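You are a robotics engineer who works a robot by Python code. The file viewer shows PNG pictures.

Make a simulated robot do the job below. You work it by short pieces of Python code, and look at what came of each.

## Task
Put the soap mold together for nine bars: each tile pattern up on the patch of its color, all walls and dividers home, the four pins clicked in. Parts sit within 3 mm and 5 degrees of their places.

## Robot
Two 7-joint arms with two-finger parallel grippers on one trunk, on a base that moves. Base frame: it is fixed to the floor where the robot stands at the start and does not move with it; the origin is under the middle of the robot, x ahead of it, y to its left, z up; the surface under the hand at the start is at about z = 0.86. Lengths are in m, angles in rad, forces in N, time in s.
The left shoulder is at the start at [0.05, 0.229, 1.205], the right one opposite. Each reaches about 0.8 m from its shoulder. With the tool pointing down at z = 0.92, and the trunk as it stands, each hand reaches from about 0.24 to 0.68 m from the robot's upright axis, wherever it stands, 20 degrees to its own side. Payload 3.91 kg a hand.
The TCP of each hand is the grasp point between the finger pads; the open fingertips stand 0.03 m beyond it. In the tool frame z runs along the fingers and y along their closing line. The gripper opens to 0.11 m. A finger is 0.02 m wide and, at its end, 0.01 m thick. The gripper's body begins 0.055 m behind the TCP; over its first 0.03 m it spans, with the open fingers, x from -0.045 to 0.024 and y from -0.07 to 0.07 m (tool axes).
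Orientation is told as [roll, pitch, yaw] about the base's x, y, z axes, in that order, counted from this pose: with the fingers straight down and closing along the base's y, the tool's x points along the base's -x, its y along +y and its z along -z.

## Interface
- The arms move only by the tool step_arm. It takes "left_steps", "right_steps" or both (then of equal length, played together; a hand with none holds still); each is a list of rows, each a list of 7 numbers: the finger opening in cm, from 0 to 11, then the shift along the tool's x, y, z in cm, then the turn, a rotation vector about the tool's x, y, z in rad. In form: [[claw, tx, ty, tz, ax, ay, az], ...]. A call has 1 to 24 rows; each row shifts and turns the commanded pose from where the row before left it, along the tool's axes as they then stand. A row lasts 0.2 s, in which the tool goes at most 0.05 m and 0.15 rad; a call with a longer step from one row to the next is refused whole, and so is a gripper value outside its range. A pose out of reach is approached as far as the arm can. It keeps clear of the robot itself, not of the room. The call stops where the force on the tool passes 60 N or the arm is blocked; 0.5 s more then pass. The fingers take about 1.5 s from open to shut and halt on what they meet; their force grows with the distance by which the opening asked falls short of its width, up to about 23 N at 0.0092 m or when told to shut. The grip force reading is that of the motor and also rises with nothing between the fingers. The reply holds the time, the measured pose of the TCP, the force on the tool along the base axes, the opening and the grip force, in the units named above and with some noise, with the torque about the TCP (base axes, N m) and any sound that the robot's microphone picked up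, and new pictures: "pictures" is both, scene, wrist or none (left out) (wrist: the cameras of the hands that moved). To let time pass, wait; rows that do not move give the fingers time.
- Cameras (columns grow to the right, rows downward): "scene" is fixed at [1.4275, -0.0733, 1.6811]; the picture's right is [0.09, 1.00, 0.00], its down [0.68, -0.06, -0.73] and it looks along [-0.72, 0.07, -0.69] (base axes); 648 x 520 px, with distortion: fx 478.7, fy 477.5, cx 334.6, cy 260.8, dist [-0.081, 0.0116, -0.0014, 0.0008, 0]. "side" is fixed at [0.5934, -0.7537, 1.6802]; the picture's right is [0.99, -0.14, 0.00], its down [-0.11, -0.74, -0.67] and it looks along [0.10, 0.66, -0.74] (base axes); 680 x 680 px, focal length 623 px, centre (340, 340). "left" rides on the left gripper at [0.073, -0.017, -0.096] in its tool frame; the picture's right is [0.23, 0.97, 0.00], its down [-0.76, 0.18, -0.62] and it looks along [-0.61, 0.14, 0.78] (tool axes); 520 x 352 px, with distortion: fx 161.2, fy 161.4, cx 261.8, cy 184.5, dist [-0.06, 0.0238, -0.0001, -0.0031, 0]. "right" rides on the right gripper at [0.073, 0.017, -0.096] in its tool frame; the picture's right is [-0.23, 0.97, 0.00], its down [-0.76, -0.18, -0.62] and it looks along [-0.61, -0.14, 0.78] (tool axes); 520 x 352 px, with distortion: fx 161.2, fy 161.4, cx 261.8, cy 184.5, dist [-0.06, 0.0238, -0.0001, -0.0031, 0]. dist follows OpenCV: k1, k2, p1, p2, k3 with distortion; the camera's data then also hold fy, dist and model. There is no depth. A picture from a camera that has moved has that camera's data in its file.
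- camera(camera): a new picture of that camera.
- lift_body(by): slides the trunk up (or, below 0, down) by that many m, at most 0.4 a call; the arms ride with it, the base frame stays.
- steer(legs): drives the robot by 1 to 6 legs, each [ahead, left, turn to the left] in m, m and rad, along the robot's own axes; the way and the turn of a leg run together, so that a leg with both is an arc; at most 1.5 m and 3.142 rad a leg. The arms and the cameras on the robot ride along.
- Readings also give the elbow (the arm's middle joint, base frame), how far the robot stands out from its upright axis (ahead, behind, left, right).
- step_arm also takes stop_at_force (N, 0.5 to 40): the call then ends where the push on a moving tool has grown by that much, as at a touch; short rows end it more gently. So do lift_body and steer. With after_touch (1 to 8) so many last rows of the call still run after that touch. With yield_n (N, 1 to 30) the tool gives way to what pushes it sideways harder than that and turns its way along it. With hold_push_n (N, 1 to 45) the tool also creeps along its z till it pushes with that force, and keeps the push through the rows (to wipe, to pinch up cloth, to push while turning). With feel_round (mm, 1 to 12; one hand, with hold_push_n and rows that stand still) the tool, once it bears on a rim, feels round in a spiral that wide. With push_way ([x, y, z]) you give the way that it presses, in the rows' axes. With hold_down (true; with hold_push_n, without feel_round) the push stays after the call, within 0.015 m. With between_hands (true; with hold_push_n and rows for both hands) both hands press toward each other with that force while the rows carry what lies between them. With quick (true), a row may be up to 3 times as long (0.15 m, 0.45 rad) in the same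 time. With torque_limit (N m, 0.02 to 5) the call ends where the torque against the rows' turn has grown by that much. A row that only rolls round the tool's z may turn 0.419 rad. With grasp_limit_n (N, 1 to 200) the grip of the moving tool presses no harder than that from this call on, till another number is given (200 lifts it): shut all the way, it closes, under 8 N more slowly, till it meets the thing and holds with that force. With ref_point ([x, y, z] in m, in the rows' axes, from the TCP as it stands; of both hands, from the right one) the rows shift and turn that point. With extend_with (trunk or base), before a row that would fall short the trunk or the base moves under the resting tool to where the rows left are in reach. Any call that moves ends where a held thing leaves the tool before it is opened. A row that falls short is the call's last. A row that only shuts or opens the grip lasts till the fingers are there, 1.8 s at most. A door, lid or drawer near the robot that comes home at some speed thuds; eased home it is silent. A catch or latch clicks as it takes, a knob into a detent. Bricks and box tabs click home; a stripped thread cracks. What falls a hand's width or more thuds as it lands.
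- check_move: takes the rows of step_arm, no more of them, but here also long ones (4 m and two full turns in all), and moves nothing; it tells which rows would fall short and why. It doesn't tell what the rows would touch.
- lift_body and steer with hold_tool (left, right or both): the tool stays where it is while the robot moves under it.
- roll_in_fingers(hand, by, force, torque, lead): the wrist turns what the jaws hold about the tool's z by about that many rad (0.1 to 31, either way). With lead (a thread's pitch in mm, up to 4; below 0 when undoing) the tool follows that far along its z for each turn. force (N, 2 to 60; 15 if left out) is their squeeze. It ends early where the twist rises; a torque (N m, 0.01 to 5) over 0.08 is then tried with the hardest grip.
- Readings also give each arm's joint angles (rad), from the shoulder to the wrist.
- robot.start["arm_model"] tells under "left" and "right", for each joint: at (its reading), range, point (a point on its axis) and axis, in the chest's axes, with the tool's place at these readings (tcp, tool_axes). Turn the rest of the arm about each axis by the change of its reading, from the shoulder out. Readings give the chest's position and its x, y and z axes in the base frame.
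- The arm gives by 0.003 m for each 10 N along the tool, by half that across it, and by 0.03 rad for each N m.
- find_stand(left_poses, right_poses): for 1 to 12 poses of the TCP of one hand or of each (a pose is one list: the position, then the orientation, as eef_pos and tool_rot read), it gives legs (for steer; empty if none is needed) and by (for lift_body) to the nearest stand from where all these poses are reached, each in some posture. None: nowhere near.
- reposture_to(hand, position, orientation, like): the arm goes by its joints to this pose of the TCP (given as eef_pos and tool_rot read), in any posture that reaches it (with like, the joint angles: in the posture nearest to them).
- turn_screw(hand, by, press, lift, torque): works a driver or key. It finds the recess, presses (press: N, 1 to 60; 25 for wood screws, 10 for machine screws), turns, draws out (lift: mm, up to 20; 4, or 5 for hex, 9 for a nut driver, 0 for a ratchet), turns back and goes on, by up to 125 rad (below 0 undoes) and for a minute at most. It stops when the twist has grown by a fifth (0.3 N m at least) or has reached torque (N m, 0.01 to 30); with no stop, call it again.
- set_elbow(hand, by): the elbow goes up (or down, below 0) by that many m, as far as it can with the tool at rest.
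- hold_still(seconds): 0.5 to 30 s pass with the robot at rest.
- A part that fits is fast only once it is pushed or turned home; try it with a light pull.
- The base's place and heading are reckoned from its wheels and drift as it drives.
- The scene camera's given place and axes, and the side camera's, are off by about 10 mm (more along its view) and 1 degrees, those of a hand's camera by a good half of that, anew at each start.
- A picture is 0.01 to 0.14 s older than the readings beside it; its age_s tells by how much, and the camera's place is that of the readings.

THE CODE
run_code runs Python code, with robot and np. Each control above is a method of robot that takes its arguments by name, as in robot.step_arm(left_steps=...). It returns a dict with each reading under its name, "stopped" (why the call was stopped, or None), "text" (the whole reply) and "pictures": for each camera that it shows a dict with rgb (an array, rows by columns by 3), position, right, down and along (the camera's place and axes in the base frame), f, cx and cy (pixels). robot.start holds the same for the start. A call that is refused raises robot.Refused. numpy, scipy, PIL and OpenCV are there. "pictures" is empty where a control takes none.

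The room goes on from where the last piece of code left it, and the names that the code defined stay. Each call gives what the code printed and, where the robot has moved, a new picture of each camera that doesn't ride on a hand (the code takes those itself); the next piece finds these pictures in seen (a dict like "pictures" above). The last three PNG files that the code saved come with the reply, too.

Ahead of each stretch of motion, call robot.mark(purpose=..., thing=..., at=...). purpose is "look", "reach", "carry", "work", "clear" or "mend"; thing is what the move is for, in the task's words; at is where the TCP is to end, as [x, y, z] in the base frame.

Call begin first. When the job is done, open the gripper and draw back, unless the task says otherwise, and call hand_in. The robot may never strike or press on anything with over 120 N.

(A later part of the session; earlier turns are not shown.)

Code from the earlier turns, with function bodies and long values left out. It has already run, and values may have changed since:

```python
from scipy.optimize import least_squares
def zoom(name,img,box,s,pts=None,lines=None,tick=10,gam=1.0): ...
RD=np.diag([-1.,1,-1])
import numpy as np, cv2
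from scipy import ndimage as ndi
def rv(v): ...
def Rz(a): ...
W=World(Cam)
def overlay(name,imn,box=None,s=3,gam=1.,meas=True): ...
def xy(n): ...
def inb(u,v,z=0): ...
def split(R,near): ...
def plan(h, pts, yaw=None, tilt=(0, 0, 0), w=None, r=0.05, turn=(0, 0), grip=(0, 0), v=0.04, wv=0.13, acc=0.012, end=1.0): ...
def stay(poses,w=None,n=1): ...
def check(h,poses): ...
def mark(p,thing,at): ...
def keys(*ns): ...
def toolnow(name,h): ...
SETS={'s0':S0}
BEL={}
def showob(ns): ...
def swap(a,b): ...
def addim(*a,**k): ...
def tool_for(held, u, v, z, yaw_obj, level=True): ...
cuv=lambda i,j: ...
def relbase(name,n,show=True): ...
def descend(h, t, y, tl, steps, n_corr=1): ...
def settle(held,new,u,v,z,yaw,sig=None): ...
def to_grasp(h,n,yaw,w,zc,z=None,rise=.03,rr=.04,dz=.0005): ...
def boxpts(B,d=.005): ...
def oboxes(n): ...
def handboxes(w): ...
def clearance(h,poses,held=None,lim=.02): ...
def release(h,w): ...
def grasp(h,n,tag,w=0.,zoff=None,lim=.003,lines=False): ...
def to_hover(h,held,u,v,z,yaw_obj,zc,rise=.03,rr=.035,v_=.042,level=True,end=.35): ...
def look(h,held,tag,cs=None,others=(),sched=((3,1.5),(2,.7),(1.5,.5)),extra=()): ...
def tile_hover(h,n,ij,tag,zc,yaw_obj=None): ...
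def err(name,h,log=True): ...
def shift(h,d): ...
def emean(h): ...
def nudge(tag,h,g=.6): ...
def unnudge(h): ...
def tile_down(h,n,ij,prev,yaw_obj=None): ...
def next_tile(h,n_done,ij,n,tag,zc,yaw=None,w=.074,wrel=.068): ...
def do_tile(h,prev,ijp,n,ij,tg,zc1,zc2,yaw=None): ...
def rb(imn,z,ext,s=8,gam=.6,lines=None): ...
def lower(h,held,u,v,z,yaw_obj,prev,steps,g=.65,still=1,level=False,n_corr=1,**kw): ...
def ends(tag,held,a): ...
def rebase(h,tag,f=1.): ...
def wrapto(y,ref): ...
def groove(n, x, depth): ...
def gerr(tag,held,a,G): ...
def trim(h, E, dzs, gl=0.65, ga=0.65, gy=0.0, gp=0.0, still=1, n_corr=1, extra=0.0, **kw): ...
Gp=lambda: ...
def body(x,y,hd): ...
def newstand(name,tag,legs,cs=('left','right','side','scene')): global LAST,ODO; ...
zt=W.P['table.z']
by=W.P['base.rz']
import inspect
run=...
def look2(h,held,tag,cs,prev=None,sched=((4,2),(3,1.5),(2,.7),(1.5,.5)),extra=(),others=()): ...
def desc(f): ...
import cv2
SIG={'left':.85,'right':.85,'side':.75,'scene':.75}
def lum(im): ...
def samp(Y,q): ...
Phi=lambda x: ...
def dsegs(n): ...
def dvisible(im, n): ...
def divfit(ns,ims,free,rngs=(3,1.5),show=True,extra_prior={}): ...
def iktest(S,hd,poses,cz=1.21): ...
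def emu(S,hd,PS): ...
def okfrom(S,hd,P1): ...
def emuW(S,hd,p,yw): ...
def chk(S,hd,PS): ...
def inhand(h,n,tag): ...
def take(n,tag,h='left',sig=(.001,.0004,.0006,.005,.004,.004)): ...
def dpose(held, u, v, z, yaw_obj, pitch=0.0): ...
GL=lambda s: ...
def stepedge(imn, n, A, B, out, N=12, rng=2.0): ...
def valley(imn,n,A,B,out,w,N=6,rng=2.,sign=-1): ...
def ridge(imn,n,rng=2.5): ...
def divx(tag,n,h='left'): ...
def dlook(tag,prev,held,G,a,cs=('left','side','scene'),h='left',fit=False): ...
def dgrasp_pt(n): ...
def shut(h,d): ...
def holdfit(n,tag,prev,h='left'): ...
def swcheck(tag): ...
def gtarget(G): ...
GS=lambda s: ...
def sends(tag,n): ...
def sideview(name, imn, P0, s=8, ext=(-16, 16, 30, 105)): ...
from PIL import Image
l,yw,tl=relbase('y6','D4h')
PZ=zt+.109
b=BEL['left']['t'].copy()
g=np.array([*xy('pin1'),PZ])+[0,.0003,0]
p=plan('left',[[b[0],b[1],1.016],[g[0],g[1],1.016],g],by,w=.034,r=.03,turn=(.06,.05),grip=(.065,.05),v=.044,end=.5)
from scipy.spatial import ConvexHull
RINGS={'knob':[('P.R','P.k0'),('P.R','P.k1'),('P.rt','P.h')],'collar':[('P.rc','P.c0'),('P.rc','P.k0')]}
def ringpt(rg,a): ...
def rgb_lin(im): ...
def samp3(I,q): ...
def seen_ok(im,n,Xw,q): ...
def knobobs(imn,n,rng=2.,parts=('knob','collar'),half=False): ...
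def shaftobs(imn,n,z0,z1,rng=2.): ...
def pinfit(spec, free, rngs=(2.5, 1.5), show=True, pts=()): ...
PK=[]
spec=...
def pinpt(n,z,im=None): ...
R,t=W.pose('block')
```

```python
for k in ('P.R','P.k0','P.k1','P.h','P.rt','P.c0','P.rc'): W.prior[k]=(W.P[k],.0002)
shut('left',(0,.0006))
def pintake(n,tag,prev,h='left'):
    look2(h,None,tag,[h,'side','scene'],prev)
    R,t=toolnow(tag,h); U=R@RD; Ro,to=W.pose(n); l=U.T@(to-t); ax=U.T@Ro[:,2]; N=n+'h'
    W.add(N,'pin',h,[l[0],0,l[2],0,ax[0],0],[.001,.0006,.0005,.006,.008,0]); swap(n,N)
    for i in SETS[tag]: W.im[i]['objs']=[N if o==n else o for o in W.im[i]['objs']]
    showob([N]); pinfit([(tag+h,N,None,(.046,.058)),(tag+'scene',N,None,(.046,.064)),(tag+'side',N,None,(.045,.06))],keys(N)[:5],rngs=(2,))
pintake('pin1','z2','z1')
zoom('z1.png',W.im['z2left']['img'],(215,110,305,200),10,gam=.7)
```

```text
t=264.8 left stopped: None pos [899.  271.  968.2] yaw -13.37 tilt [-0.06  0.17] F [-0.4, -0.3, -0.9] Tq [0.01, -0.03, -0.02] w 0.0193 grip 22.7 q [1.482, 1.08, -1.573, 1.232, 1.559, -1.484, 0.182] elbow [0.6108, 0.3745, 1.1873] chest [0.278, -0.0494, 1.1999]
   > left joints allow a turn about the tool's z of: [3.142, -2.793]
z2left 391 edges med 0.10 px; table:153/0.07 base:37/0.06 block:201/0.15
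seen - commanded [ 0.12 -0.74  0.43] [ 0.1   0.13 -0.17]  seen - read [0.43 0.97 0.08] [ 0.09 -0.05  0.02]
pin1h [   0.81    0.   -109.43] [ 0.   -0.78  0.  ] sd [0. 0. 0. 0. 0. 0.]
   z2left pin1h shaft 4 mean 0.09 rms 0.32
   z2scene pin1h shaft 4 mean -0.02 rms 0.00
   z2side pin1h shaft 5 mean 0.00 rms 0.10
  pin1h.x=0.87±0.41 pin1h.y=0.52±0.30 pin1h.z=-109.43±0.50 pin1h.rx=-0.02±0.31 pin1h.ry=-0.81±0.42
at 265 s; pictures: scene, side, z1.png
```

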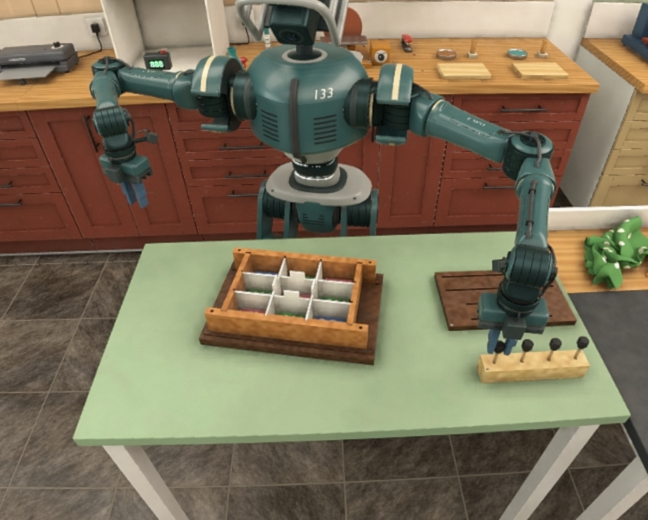

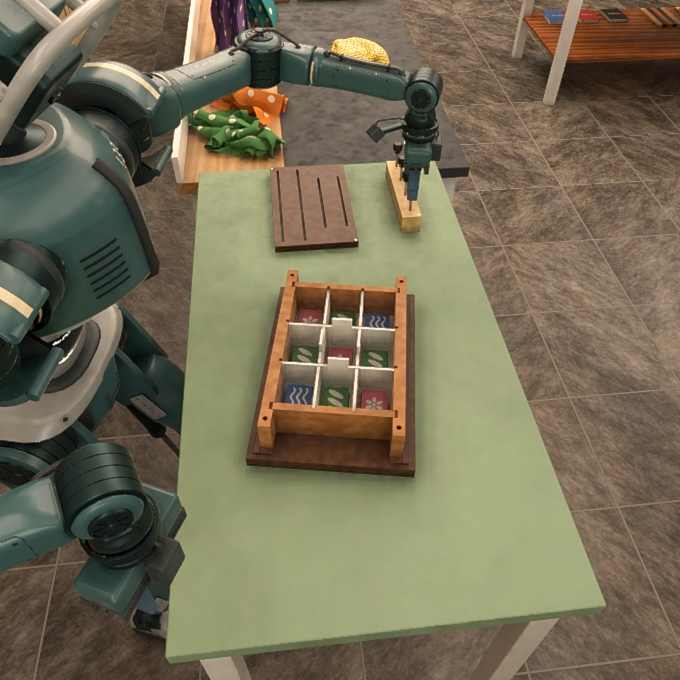

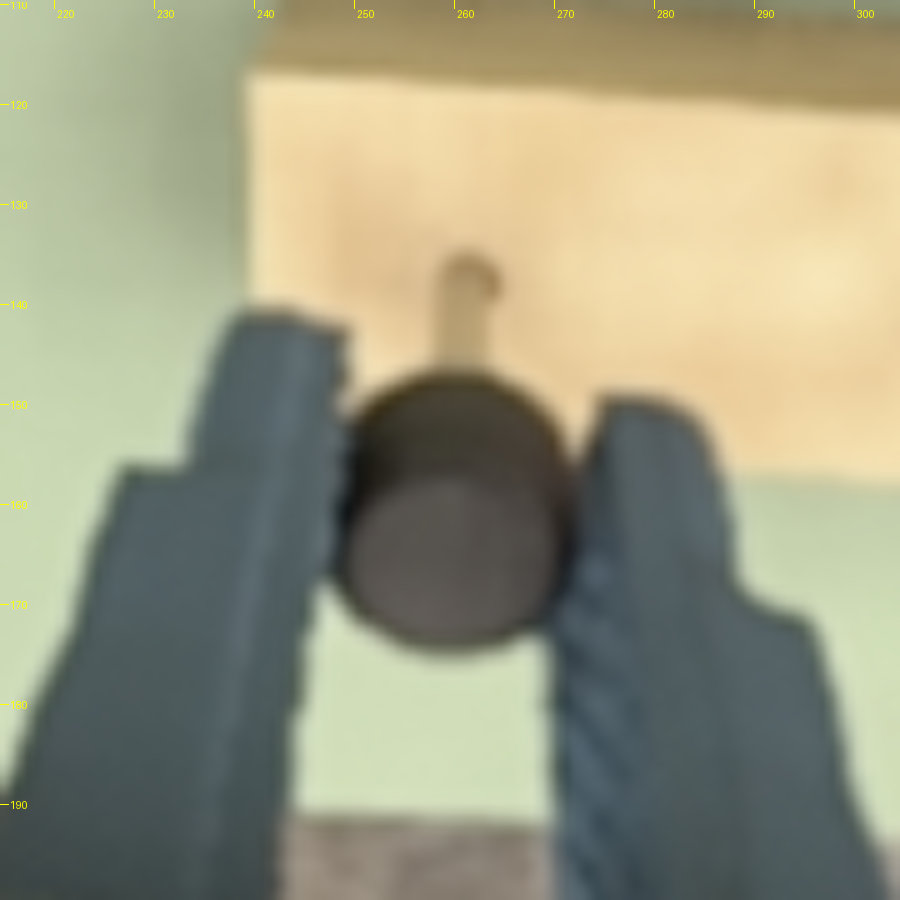

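```python
Rb_,tb=W.pose('base')
HOLE={}
for nm,wall,s in(('h10','LW2q',-1),('h00','LW1q',1),('h11','LW2q',1),('h01','LW1q',-1)):
    R,t=W.T(wall); HOLE[nm]=t+R@np.array([s*W.P['B.hv'],0,W.P['L.h']])
def holeblob(imn,nm,r=3.6e-3,show=True):
    # fit a blurred dark disc on the wall's top face; gives its centre in mold coordinates
    im=W.im[imn]; C=W.cam(im); c0=HOLE[nm]; Y=lum(im); sg=SIG[im['cam']]
    q=C.proj((tb+Rb_@c0)[None])[0]; J=np.c_[[(C.proj((tb+Rb_@(c0+d))[None])[0]-q)/1e-3 for d in([1e-3,0,0],[0,1e-3,0])]].T; Ji=np.linalg.inv(J)
    N=int(np.abs(J).max()*.009+4); xs,ys=np.meshgrid(np.arange(-N,N+1)+round(q[0]),np.arange(-N,N+1)+round(q[1])); P_=np.stack([xs,ys],-1).reshape(-1,2); L=(P_-q)@Ji.T
    if P_.min()<0 or xs.max()>=Y.shape[1] or ys.max()>=Y.shape[0]: return None
    k=(np.hypot(*L.T)<.0072); val=Y[P_[k,1].astype(int),P_[k,0].astype(int)]; a=np.linspace(0,2*np.pi,24,endpoint=False)
    D=np.vstack([np.c_[np.cos(a+f),np.sin(a+f)]*np.sqrt((f+.5)/8) for f in range(8)])
    def f(x,full=False):
        d=(x[:2]+D*x[2])*1e-3@J.T+q; area=np.pi*(x[2]*1e-3)**2*abs(np.linalg.det(J))
        g=np.exp(-((P_[k,None]-d[None])**2).sum(-1)/(2*sg**2)).mean(1)*area/(2*np.pi*sg**2); M=np.c_[1-g,g]; co=np.linalg.lstsq(M,val,rcond=None)[0]
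        return np.r_[M@co-val,(x[2]-3.6)*.02]
    s=least_squares(f,[0,0,r*1e3],diff_step=None,x_scale=1.)
    if show: print('  ',nm,imn,'offset',s.x[:2].round(2),'r %.2f'%s.x[2],'rms %.3f'%np.sqrt((s.fun**2).mean()))
    return s.x
for nm in HOLE:
    print(nm,(HOLE[nm]*1e3).round(2))
    for i in('z1side','z1scene','z2side','z2scene'): holeblob(i,nm)
holeblob('x3left','h10'); holeblob('x3left','h11'); holeblob('v0left','h01');
```

```text
h10 [  95.79 -153.23   60.22]
   h10 z1side offset [ 0.01 -0.11] r 3.84 rms 0.025
   h10 z1scene offset [-0.19 -0.06] r 4.01 rms 0.014
   h10 z2side offset [-0.01 -0.1 ] r 3.85 rms 0.026
   h10 z2scene offset [-0.19 -0.06] r 4.00 rms 0.014
h00 [ -95.78 -153.31   60.09]
   h00 z1side offset [0.18 0.25] r 3.80 rms 0.026
   h00 z1scene offset [-0.67  0.27] r 3.60 rms 0.017
   h00 z2side offset [0.18 0.28] r 3.80 rms 0.025
   h00 z2scene offset [-0.64  0.25] r 3.70 rms 0.017
h11 [ 95.58 153.2   60.28]
   h11 z1side offset [ 0.25 -0.73] r 3.76 rms 0.029
   h11 z1scene offset [ 0.46 -0.31] r 3.82 rms 0.017
   h11 z2side offset [ 0.23 -0.75] r 3.76 rms 0.029
   h11 z2scene offset [ 0.51 -0.28] r 3.85 rms 0.016
h01 [-95.99 153.12  60.11]
   h01 z1side offset [ 0.02 -0.28] r 3.64 rms 0.027
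   h01 z1scene offset [-0.02 -0.4 ] r 3.60 rms 0.015
   h01 z2side offset [ 0.06 -0.25] r 3.65 rms 0.026
   h01 z2scene offset [-0.05 -0.34] r 3.58 rms 0.013
   h10 x3left offset [ 0.18 -0.26] r 3.97 rms 0.014
   h11 x3left offset [ 0.05 -0.55] r 4.34 rms 0.016
   h01 v0left offset [-0.01 -0.46] r 3.94 rms 0.019
at 265 s; pictures: none, as the robot has not moved
```

```python
HOLE={k:np.array(v)*1e-3 for k,v in dict(h10=(95.79,-153.3,60.2),h00=(-95.68,-153.05,60.1),h11=(95.8,152.8,60.2),h01=(-95.95,152.8,60.1)).items()}
def ppose(held,nm,dz,zp=0.,yaw=None):
    # TCP pose with the pin upright and its axis point zp at dz over the hole
    Rh,th=W.T(held); yw=by if yaw is None else yaw; U=Rz(yw)@Rh.T; y,tl=split(U@RD,yw)
    return inb(*HOLE[nm])+[0,0,dz]-U@(th+Rh@np.array([0,0,zp])),y,tl
W.P['pin1h.y']=.0002
t,y,tl=ppose('pin1h','h10',.002); t=t+np.array([.0006,.0006,-.0002]); print(t,np.degrees(y),np.degrees(tl))
b=BEL['left']['t'].copy()
p=plan('left',[[b[0],b[1],1.074],[t[0],t[1],1.074],t],y,tilt=tl,w=0.,r=.03,turn=(.08,.03),v=.044,end=.6,acc=.008)
print(len(p),[np.round(q[0]*1e3).tolist() for q in p[:6]]); check('left',p); clearance('left',p,'pin1h')
```

```text
[ 0.7522101  -0.27907398  1.05209679] -13.255516053525772 [2.42475287e-02 8.11470490e-01 4.04098199e-16]
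23 [[899.0, 273.0, 973.0], [899.0, 273.0, 985.0], [899.0, 273.0, 1006.0], [899.0, 273.0, 1033.0], [897.0, 265.0, 1067.0], [887.0, 226.0, 1074.0]]
23 rows: every row is in reach
clearance (row:mm): {'hand-pin2': '0:18', 'held-table': '0:2 1:11', 'held-block': '0:-20 1:-19 2:-13 3:11', 'held-LW2q': '20:13 21:5 22:2', 'held-SW1p': '20:17 21:14 22:14'}
at 265 s; pictures: scene, side
```

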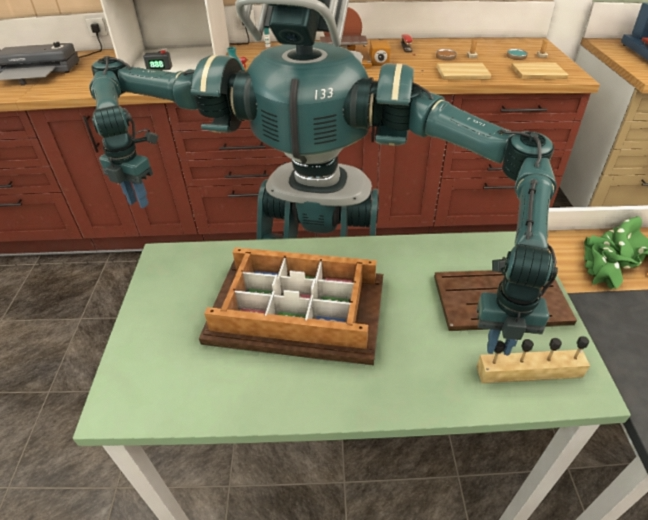

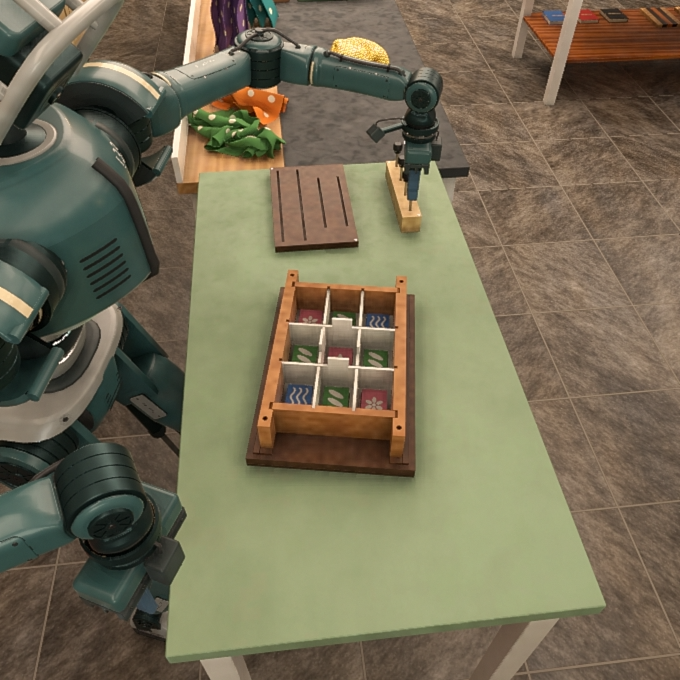

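```python
t=t+[0,0,.002]
p=plan('left',[[b[0],b[1],1.074],[t[0],t[1],1.074],t],y,tilt=tl,w=0.,r=.03,turn=(.08,.03),v=.045,end=.6,acc=.008)
print(len(p))
mark('carry','pin',t-[0,0,.08]); run('left',stay(p,n=24-len(p) if len(p)>21 else 2))
look2('left',None,'z3',['left','side','scene'],'x3')
def pinviews(tag,n,cs=('left','side','scene'),ext=(-16,16,-15,85)):
    Image.fromarray(np.hstack([sideview(n,tag+c,W.pose(n,W.im[tag+c])[1],ext=ext) for c in cs])).save('z1.png')
pinviews('z3','pin1h')
overlay('o1.png','z3left',(160,40,360,220),6,meas=False)
```

```text
23
t=269.9 left stopped: None pos [ 749.3 -279.2 1054. ] yaw -13.37 tilt [-0.    0.69] F [0.3, 0.3, -0.2] Tq [0.02, 0.01, -0.02] w 0.0193 grip 22.8 q [1.627, -0.197, -1.499, 0.867, 1.583, -1.656, 1.096] elbow [0.6524, 0.0054, 1.2193] chest [0.2769, -0.0492, 1.2019]
   > left joints allow a turn about the tool's z of: [4.014, -1.92]
z3left 749 edges med 0.11 px; table:176/0.12 base:56/0.22 PAp:18/0.14 PBp:10/0.11 PCp:3/0.23 GAp:4/0.29 GBp:11/0.06 GCp:14/0.05 GDp:37/0.30 BAp:2/0.23 BBp:17/0.14 LW2q:187/0.06 SW1p:116/0.13 SW2p:63/0.10 block:35/0.15
seen - commanded [-1.87 -0.48  0.8 ] [-0.09 -0.19 -0.15]  seen - read [ 1.06 -0.52  1.  ] [-0.02 -0.05 -0.01]
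pin1h z3left elevation 61
pin1h z3side elevation 52
pin1h z3scene elevation 42
at 270 s; pictures: scene, side, z1.png, o1.png
```

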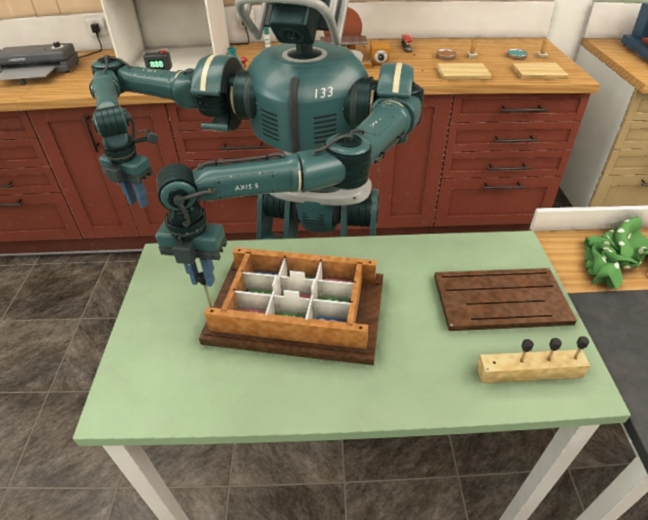

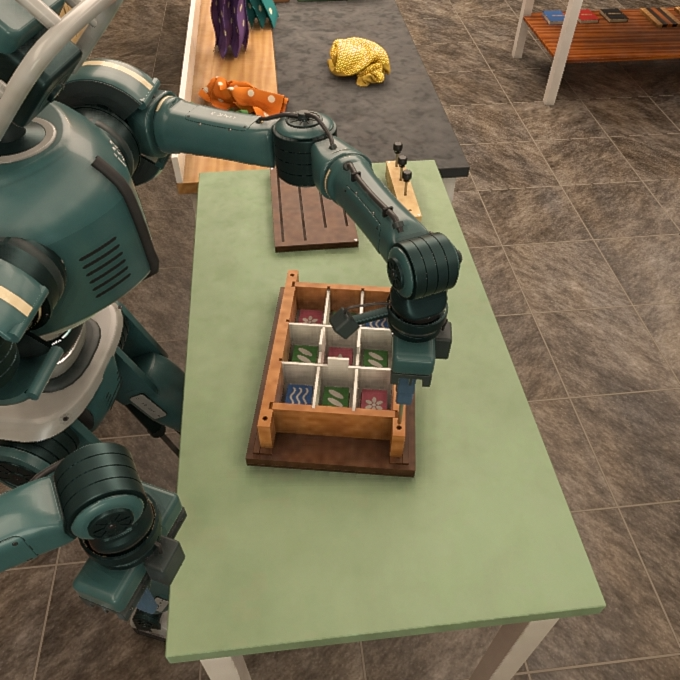

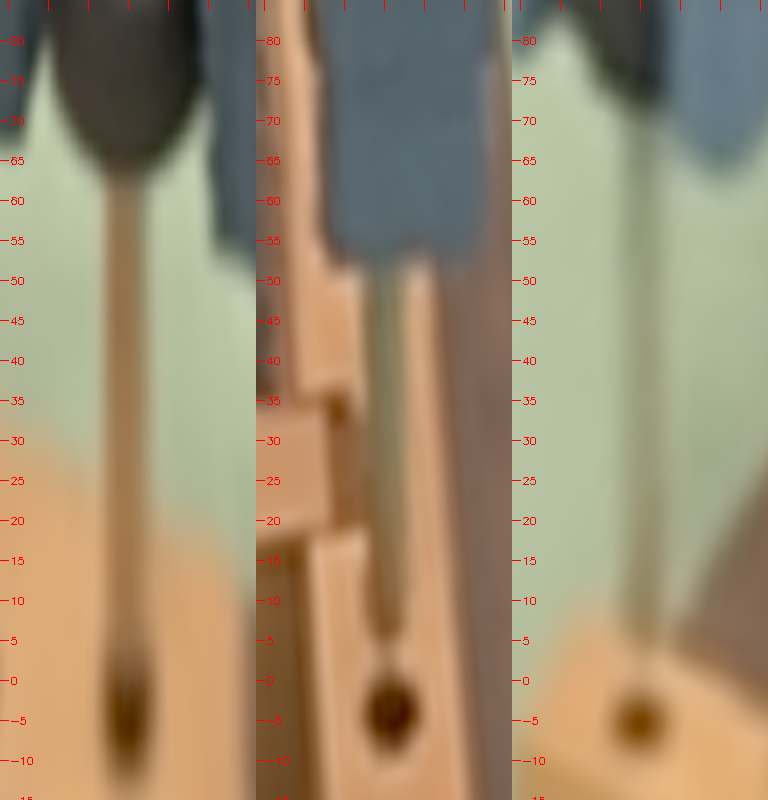

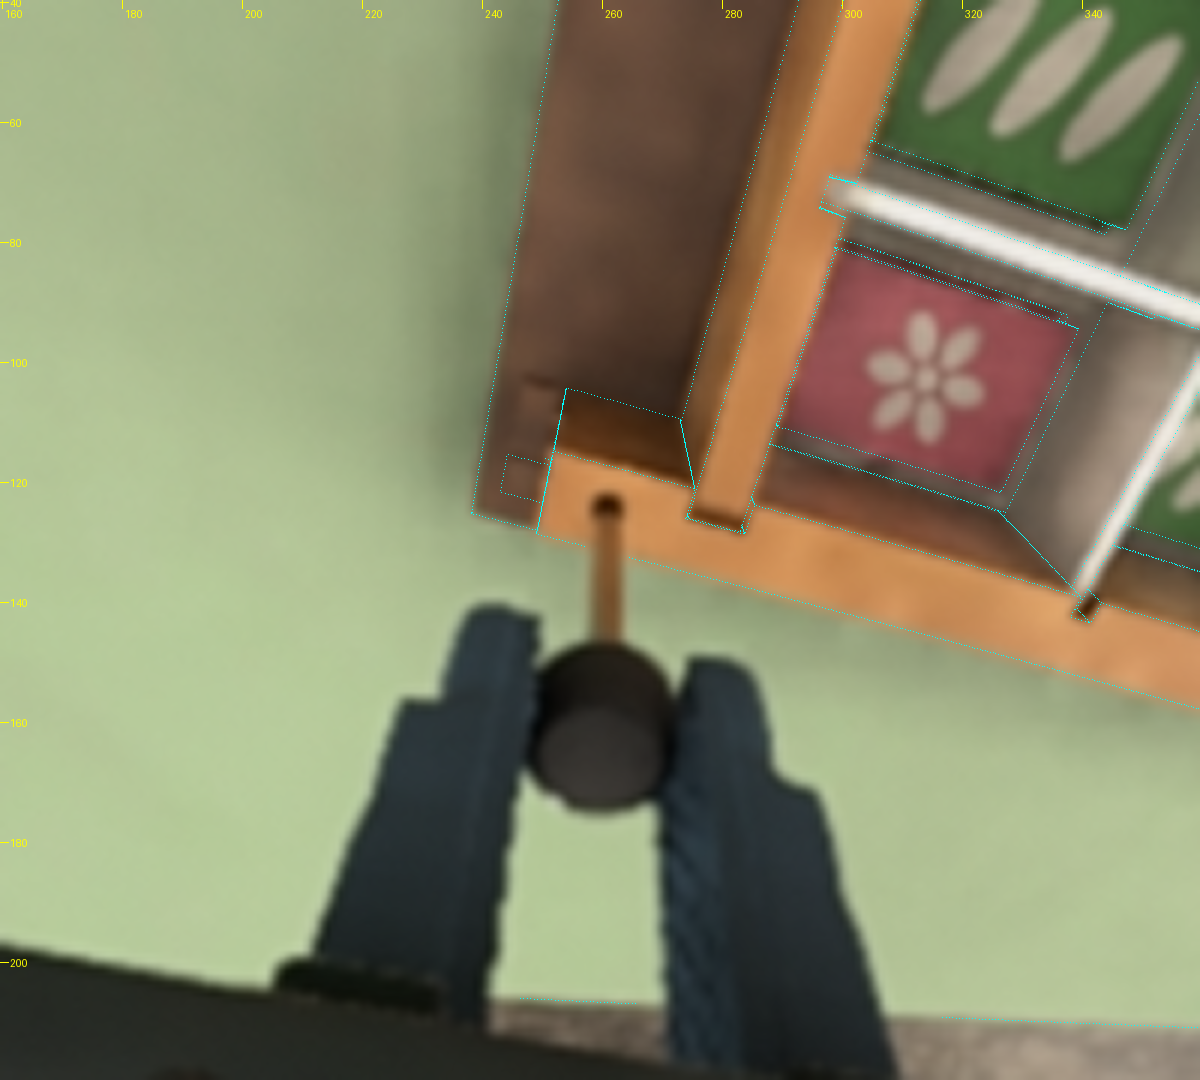

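```python
W.P['P.tip']=.006
def pinerr(tag,n,nm):
    R,t=W.pose(n,W.im[SETS[tag][0]]); Rl=Rb_.T@R; tip=Rb_.T@(t+R@np.array([0,0,W.P['P.tip']])-tb)-HOLE[nm]; ax=Rl[:,2]
    print('  tip - hole (u,v,z mm)',(tip*1e3).round(2),'lean toward u,v (deg)',np.degrees(ax[:2]).round(2),'collar over wall %.1f'%(1e3*(tip[2]+W.P['P.c0']-W.P['P.tip']))); return tip,ax
for k,s in(('x',.001),('y',.0006),('z',.0002),('rx',.006),('ry',.008)): W.prior['pin1h.'+k]=(W.P['pin1h.'+k],s)
pinfit([('z3left','pin1h',None,(.012,.058)),('z3scene','pin1h',None,(.012,.06)),('z3side','pin1h',None,(.009,.015)),('z3side','pin1h',None,(.038,.048))],keys('pin1h')[:5],rngs=(2,))
tip,ax=pinerr('z3','pin1h','h10')
```

```text
z3left pin1h shaft 11 mean -0.02 rms 0.04
   z3scene pin1h shaft 12 mean -0.05 rms 0.12
   z3side pin1h shaft 2 mean -0.04 rms 0.03
   z3side pin1h shaft 3 mean 0.01 rms 0.04
  pin1h.x=0.96±0.21 pin1h.y=0.39±0.19 pin1h.z=-109.43±0.20 pin1h.rx=-0.05±0.26 pin1h.ry=-0.91±0.32
  tip - hole (u,v,z mm) [-0.82 -0.06 10.6 ] lean toward u,v (deg) [-0.3   0.07] collar over wall 81.2
at 270 s; pictures: none, as the robot has not moved
```

```python
def pmove(h,duv,steps,n_corr=1,still=0,dlean=(0,0),**kw):
    # shift by duv (mold axes, m) in the first rows while going down in the given steps (mm)
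    b=BEL[h]; y0,t0=split(b['R'],b['yaw']); tt=b['t']+Rb_@np.array([duv[0],duv[1],0])-[0,0,np.sum(steps)*1e-3]
    if np.any(dlean):
        Q=rv(Rb_@np.array([-dlean[1],dlean[0],0])); y0,t0=split(Q@b['R'],y0); a=np.array([0,0,-.1]); tt=tt+a-Q@a
    p=descend(h,tt,y0,t0,steps,n_corr); r=run(h,stay(p,n=still) if still else p,**kw); return r
def plook(tag,prev,n,nm,zr=None):
    look2('left',None,tag,['left','side','scene'],prev)
    R,t=W.pose(n,W.im[tag+'left']); z0=max(.009,inb(*HOLE[nm])[2]-t[2]+.007)
    for c,z1 in(('left',.058),('side',.048),('scene',.06)):
        S=shaftobs(tag+c,n,z0+(.006 if c=='left' else 0),z1,2.) if z0<z1-.006 else []
        if S:
            C=W.cam(W.im[tag+c]); X=np.array([[0,0,s[0]] for s in S]); rs=((C.proj(X@R.T+t)-np.array([s[1] for s in S]))*np.array([s[2] for s in S])).sum(1); print('  ',c,'shaft residual px',rs.round(2))
    return pinerr(tag,n,nm)
pmove('left',(.0007,0),[3,3,2,1.5,1,1,1,1.5,2,3,3],n_corr=2,stop_at_force=3)
tip,ax=plook('z4','z3','pin1h','h10')
```

```text
t=272.5 left stopped: None pos [ 750.7 -279.7 1033.6] yaw -13.37 tilt [-0.    0.69] F [-0.8, 0.3, -0.4] Tq [0.01, 0.0, -0.01] w 0.0193 grip 22.7 q [1.6, -0.195, -1.541, 0.867, 1.587, -1.613, 1.094] elbow [0.6556, 0.0, 1.2129] chest [0.2769, -0.0491, 1.2021]
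   > left joints allow a turn about the tool's z of: [4.014, -1.92]
z4left 734 edges med 0.12 px; table:161/0.13 base:58/0.32 PAp:17/0.18 PBp:8/0.13 GAp:1/0.70 GBp:10/0.28 GCp:2/0.06 GDp:38/0.35 BBp:16/0.08 LW2q:213/0.07 SW1p:144/0.13 SW2p:48/0.09 block:18/0.29
seen - commanded [-1.8  -0.85  1.66] [-0.07 -0.19 -0.16]  seen - read [ 0.5  -0.7   0.39] [ 0.01 -0.06 -0.04]
   left shaft residual px [ 0.15  0.05  0.   -0.05 -0.05 -0.05 -0.1  -0.15]
   side shaft residual px [-0.1  -0.25 -0.15 -0.05 -0.05]
   scene shaft residual px [ 0.05  0.05 -0.15 -0.1   0.    0.1   0.1 ]
  tip - hole (u,v,z mm) [  0.02  -0.38 -10.54] lean toward u,v (deg) [-0.3   0.05] collar over wall 60.1
at 273 s; pictures: scene, side
```

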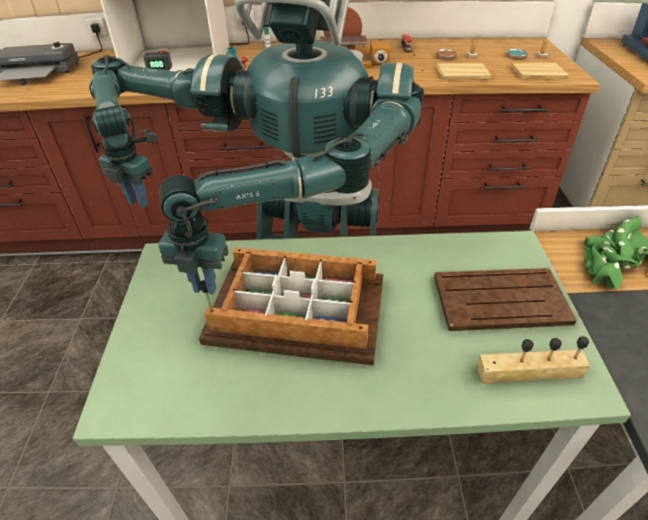

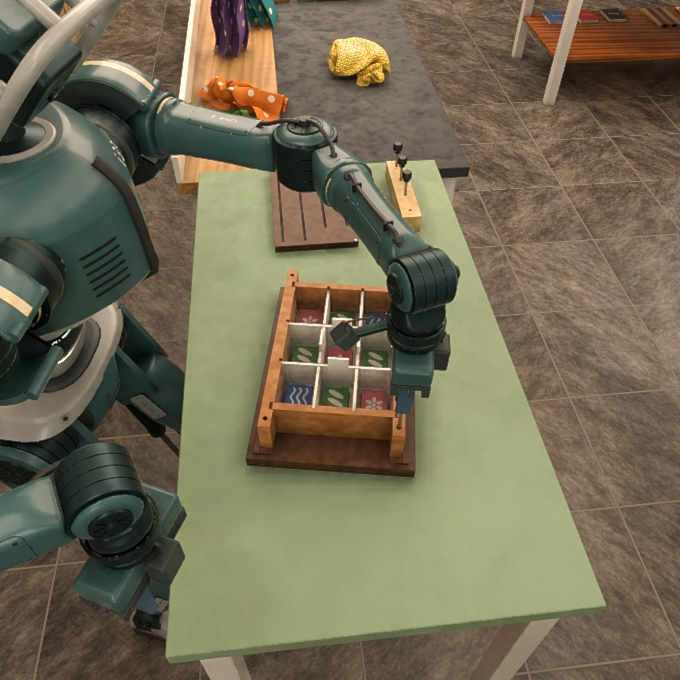

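```python
r=pmove('left',(.0001,.0003),[4,5,5,5,5,5,5,5,4,3,2,2,2,1.5,1.5,1,1,1,1,1],n_corr=4,stop_at_force=5)
print(r['text'])
tip,ax=plook('z5','z4','pin1h','h10')
zoom('z1.png',W.im['z5left']['img'],(215,110,305,200),8,gam=.7)
zoom('z2.png',W.im['z5scene']['img'],(175,265,245,345),10,gam=.7)
```

```text
t=274.4 left stopped: stopped in row 7 (left hand): the force on the tool changed by as much as was asked; the commanded pose now lies on the row's line, as far along as the tool got pos [ 750.2 -278.7 1008.4] yaw -13.37 tilt [-0.06  0.69] F [0.3, -0.4, -3.7] Tq [-0.04, 0.0, -0.02] w 0.0193 grip 22.7 q [1.553, -0.188, -1.553, 0.88, 1.555, -1.58, 1.098] elbow [0.6582, 0.0081, 1.1957] chest [0.277, -0.0492, 1.2019]
   > left joints allow a turn about the tool's z of: [4.014, -1.92]
   > stopped in row 7 (left hand): the force on the tool changed by as much as was asked; the commanded pose now lies on the row's line, as far along as the tool got
t: 274.4
left_eef_pos: [0.7452, -0.279, 1.0084]
left_tool_rot: [-0.001, 0.012, -0.228]
left_wrist_force: [0.3, -0.4, -3.7]
left_torque: [-0.04, 0.0, -0.02]
left_gripper_width: 0.0193
left_grasp_force: 22.7
left_joint angles: [1.553, -0.188, -1.553, 0.88, 1.555, -1.58, 1.098]
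left_elbow: [0.6582, 0.0081, 1.1957]
right_eef_pos: [0.4303, -0.4841, 1.03]
right_tool_rot: [-0.002, 0.001, -0.494]
right_wrist_force: [-0.9, 0.6, 0.2]
right_torque: [0.0, 0.0, 0.01]
right_gripper_width: 0.0266
right_grasp_force: 0.1
right_joint angles: [1.405, 1.801, -1.351, 2.4, -1.499, 1.585, -2.304]
right_elbow: [0.1432, -0.567, 1.2172]
left joints allow a turn about the tool's z of: [4.014, -1.92]
trunk travel left (down, up): [-0.422, 0.081]
robot x, y, heading: [0.2779, -0.0462, -0.255]
stands out: [0.56, 0.295, 0.295, 0.599]
chest position: [0.277, -0.0492, 1.2019]
chest axes: [[0.9667, -0.2558, -0.0002], [0.2558, 0.9667, 0.0], [0.0001, -0.0001, 1.0]]
stopped in row 7 (left hand): the force on the tool changed by as much as was asked; the commanded pose now lies on the row's line, as far along as the tool got
z5left 768 edges med 0.15 px; table:151/0.12 base:80/0.36 PAp:17/0.21 PBp:26/0.17 GBp:21/0.24 GCp:2/0.18 GDp:44/0.36 BBp:15/0.15 LW2q:218/0.09 SW1p:156/0.14 SW2p:33/0.16 block:5/0.23
seen - commanded [-1.8  -0.12 -0.19] [-0.14 -0.1  -0.13]  seen - read [ 1.02 -0.48 -0.1 ] [-0.04  0.03  0.  ]
   left shaft residual px [-0.5]
   scene shaft residual px [0.15 0.25]
  tip - hole (u,v,z mm) [ -0.17   0.48 -36.09] lean toward u,v (deg) [-0.23  0.14] collar over wall 34.5
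at 274 s; pictures: scene, side, z1.png, z2.png
```

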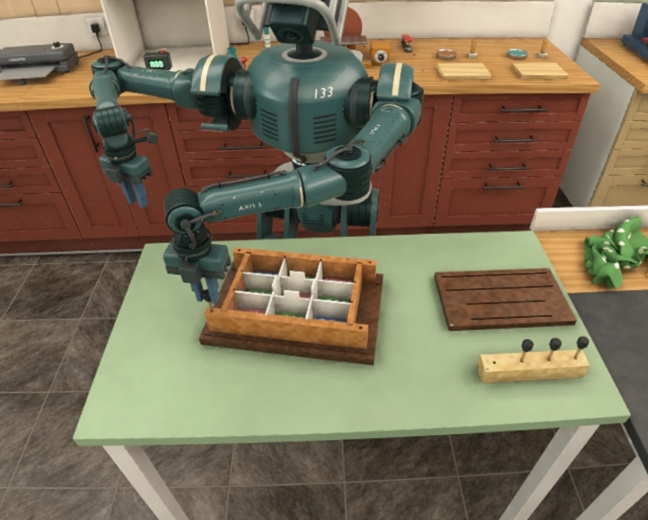

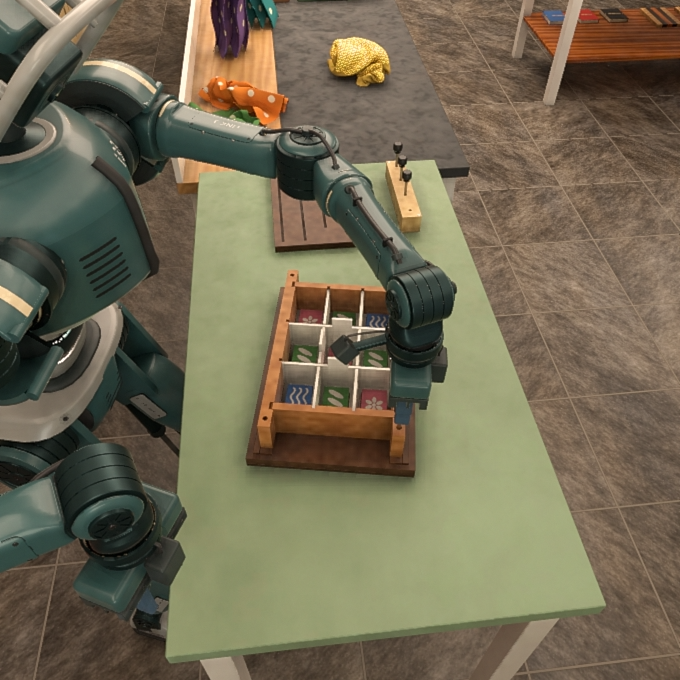

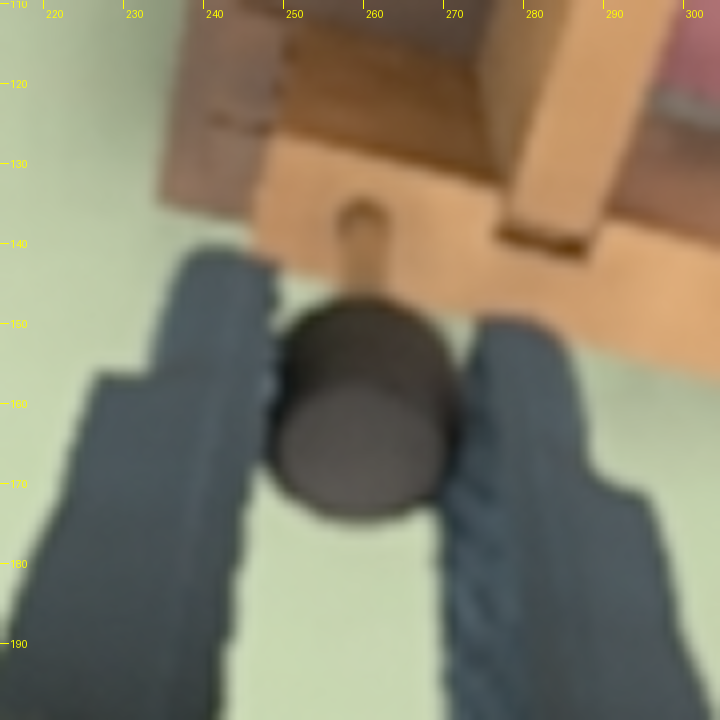

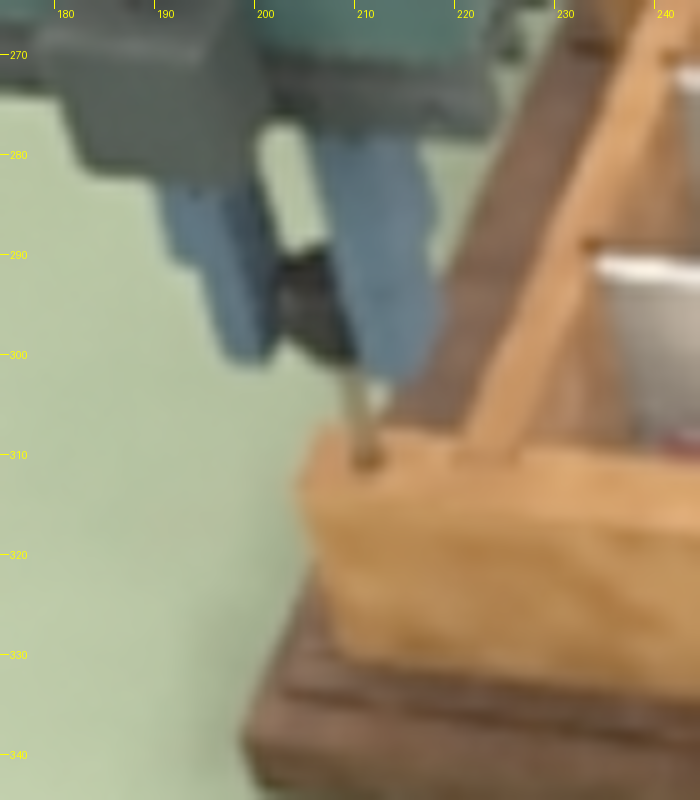

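```python
def force(h='left',n=12):
    F=[]
    for i in range(n):
        r=robot.camera(camera=h)
        if h+'_wrist_force' not in r: print(r.keys()); break
        F.append(np.r_[r[h+'_wrist_force'],r[h+'_torque']])
    F=np.array(F); print('force',F.mean(0).round(2),'sd',F.std(0).round(2),'t',r.get('t')); return F.mean(0)
try: force()
except Exception as e: print(e)
Psave=dict(W.P)
for k,s in(('z',.001),('rx',.01),('ry',.01)): print(k,W.prior.get('LW2q.'+k))
W.fit(['z5side','z5scene','z5left'],keys('LW2q','z5.left'),((2,.7),(1.5,.5))); showob(['LW2q']); W.P.update(Psave); showob(['LW2q'])
d=np.abs(W.im['z5scene']['img']-W.im['z2scene']['img'])*4; zoom('z1.png',np.clip(d,0,255),(190,240,390,370),5)
```

```text
dict_keys(['stopped', 'text', 'taken', 'pictures'])
code137:8: RuntimeWarning: Mean of empty slice.
  F=np.array(F); print('force',F.mean(0).round(2),'sd',F.std(0).round(2),'t',r.get('t')); return F.mean(0)
numpy/_core/_methods.py:144: RuntimeWarning: invalid value encountered in scalar divide
  ret = ret.dtype.type(ret / rcount)
numpy/_core/_methods.py:222: RuntimeWarning: Degrees of freedom <= 0 for slice
  ret = _var(a, axis=axis, dtype=dtype, out=out, ddof=ddof,
numpy/_core/_methods.py:180: RuntimeWarning: invalid value encountered in divide
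  arrmean = um.true_divide(arrmean, div, out=arrmean,
numpy/_core/_methods.py:214: RuntimeWarning: invalid value encountered in scalar divide
  ret = ret.dtype.type(ret / rcount)
force nan sd nan t None
z (0, 0.0002)
rx (0, 0.0005)
ry (0, 0.0005)
LW2q [ 9.553e+01 -1.200e-01  7.000e-02] [-0.000e+00 -3.000e-02  8.999e+01] sd [0.07 0.15 0.1  0.03 0.03 0.03]
LW2q [95.68  0.    0.16] [ 0.000e+00 -1.000e-02  9.004e+01] sd [0.07 0.15 0.1  0.03 0.03 0.03]
at 274 s; pictures: z1.png
```

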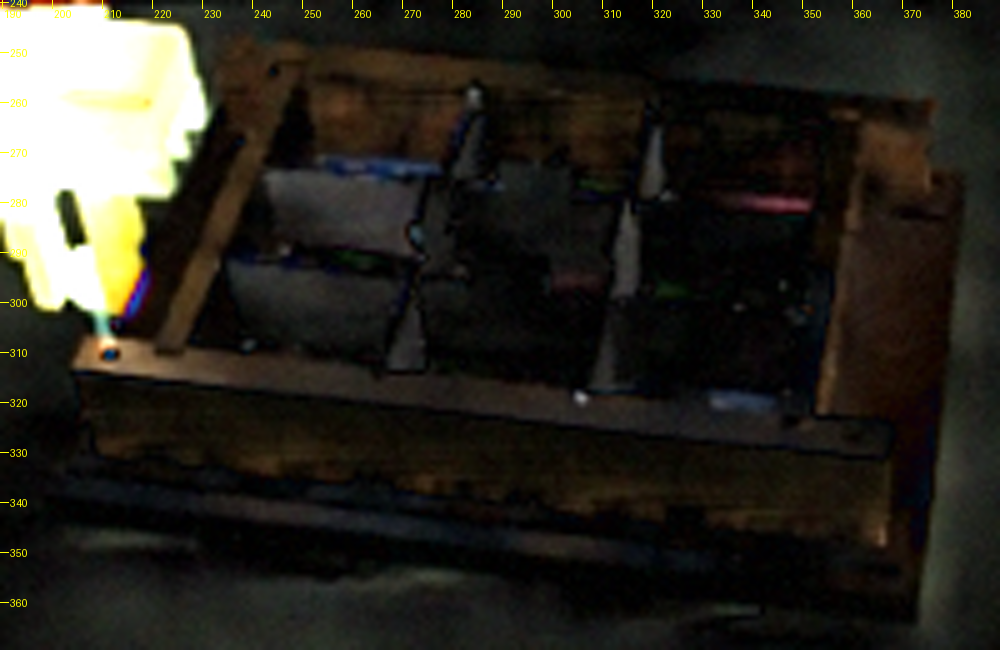

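```python
mark('work','pin',BEL['left']['t']-[0,0,.0345])
r=pmove('left',(0,-.0003),[1.5,2.5,3,3,2],n_corr=2,stop_at_force=14)
tip,ax=plook('z6','z5','pin1h','h10')
zoom('z1.png',W.im['z6left']['img'],(215,110,305,200),8,gam=.7)
```

```text
t=275.8 left stopped: None pos [ 750.1 -280.3 1003.7] yaw -13.37 tilt [0.17 0.34] F [0.7, 1.7, 8.3] Tq [0.11, 0.01, 0.01] w 0.0192 grip 22.9 q [1.543, -0.195, -1.557, 0.871, 1.545, -1.573, 1.094] elbow [0.6561, 0.0058, 1.1957] chest [0.2776, -0.0491, 1.203]
   > left joints allow a turn about the tool's z of: [4.014, -1.92]
z6left 777 edges med 0.14 px; table:146/0.13 base:80/0.31 PAp:19/0.19 PBp:24/0.20 GBp:22/0.10 GCp:3/0.35 GDp:45/0.34 BBp:17/0.13 LW2q:230/0.08 SW1p:157/0.13 SW2p:31/0.17 block:3/0.24
seen - commanded [-2.17 -0.44  7.07] [-0.04 -0.38 -0.16]  seen - read [ 0.6   0.32 -0.09] [-0.05  0.04 -0.05]
   scene shaft residual px [0.05]
  tip - hole (u,v,z mm) [-1.000e-02  7.000e-02 -4.083e+01] lean toward u,v (deg) [-0.48 -0.02] collar over wall 29.8
at 276 s; pictures: scene, side, z1.png
```

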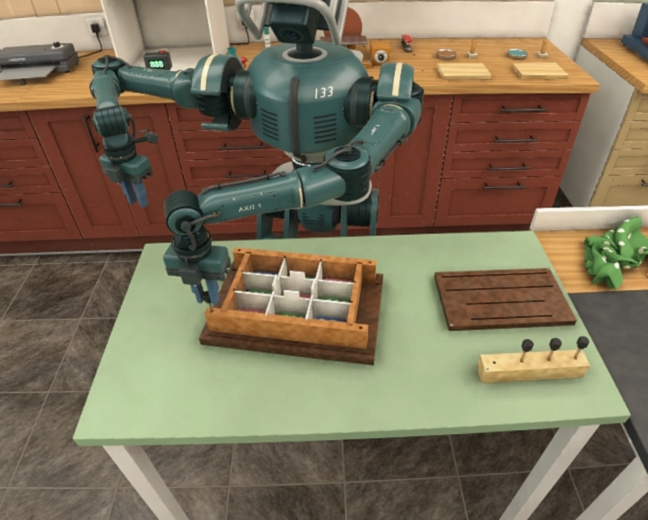

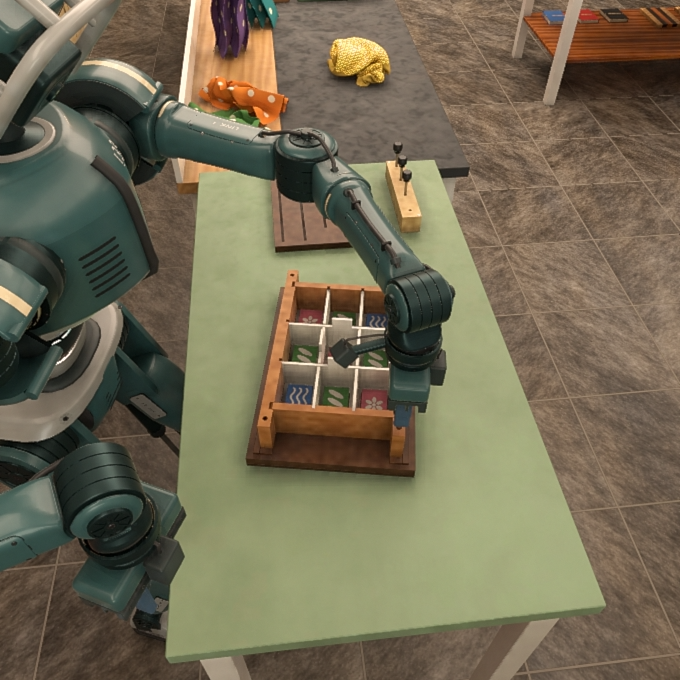

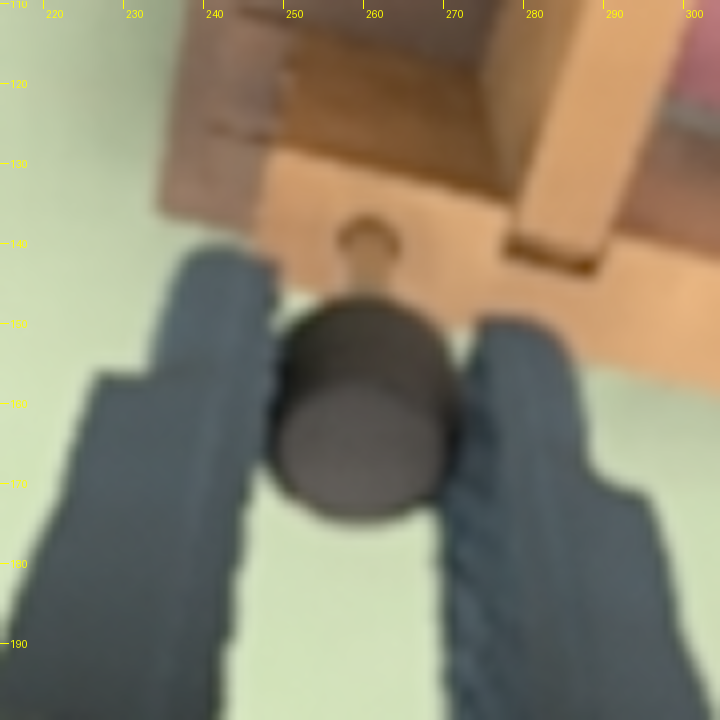

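```python
r=pmove('left',(.0002,.0003),[2.5,3.5,4,4,4,2.5,1.5],n_corr=2,stop_at_force=10)
tip,ax=plook('z7','z6','pin1h','h10')
zoom('z1.png',W.im['z7left']['img'],(215,110,305,200),8,gam=.7)
```

```text
t=277.7 left stopped: None pos [ 751.6 -279.   981. ] yaw -13.37 tilt [0.06 0.46] F [0.0, 0.4, 9.4] Tq [0.04, 0.02, -0.03] w 0.0192 grip 23.1 q [1.501, -0.197, -1.571, 0.862, 1.518, -1.541, 1.091] elbow [0.6553, 0.0079, 1.1808] chest [0.2775, -0.0491, 1.203]
   > left joints allow a turn about the tool's z of: [4.014, -1.92]
z7left 745 edges med 0.15 px; table:110/0.11 base:85/0.40 PAp:20/0.16 PBp:23/0.30 GBp:20/0.27 GDp:46/0.51 BBp:17/0.17 LW2q:241/0.08 SW1p:173/0.14 SW2p:10/0.16
seen - commanded [-2.24 -0.58  6.58] [-0.1  -0.26 -0.14]  seen - read [-0.27 -0.69  0.15] [-0.03  0.06 -0.  ]
  tip - hole (u,v,z mm) [-3.000e-02  7.000e-02 -6.332e+01] lean toward u,v (deg) [-0.38  0.06] collar over wall 7.3
at 278 s; pictures: scene, side, z1.png
```

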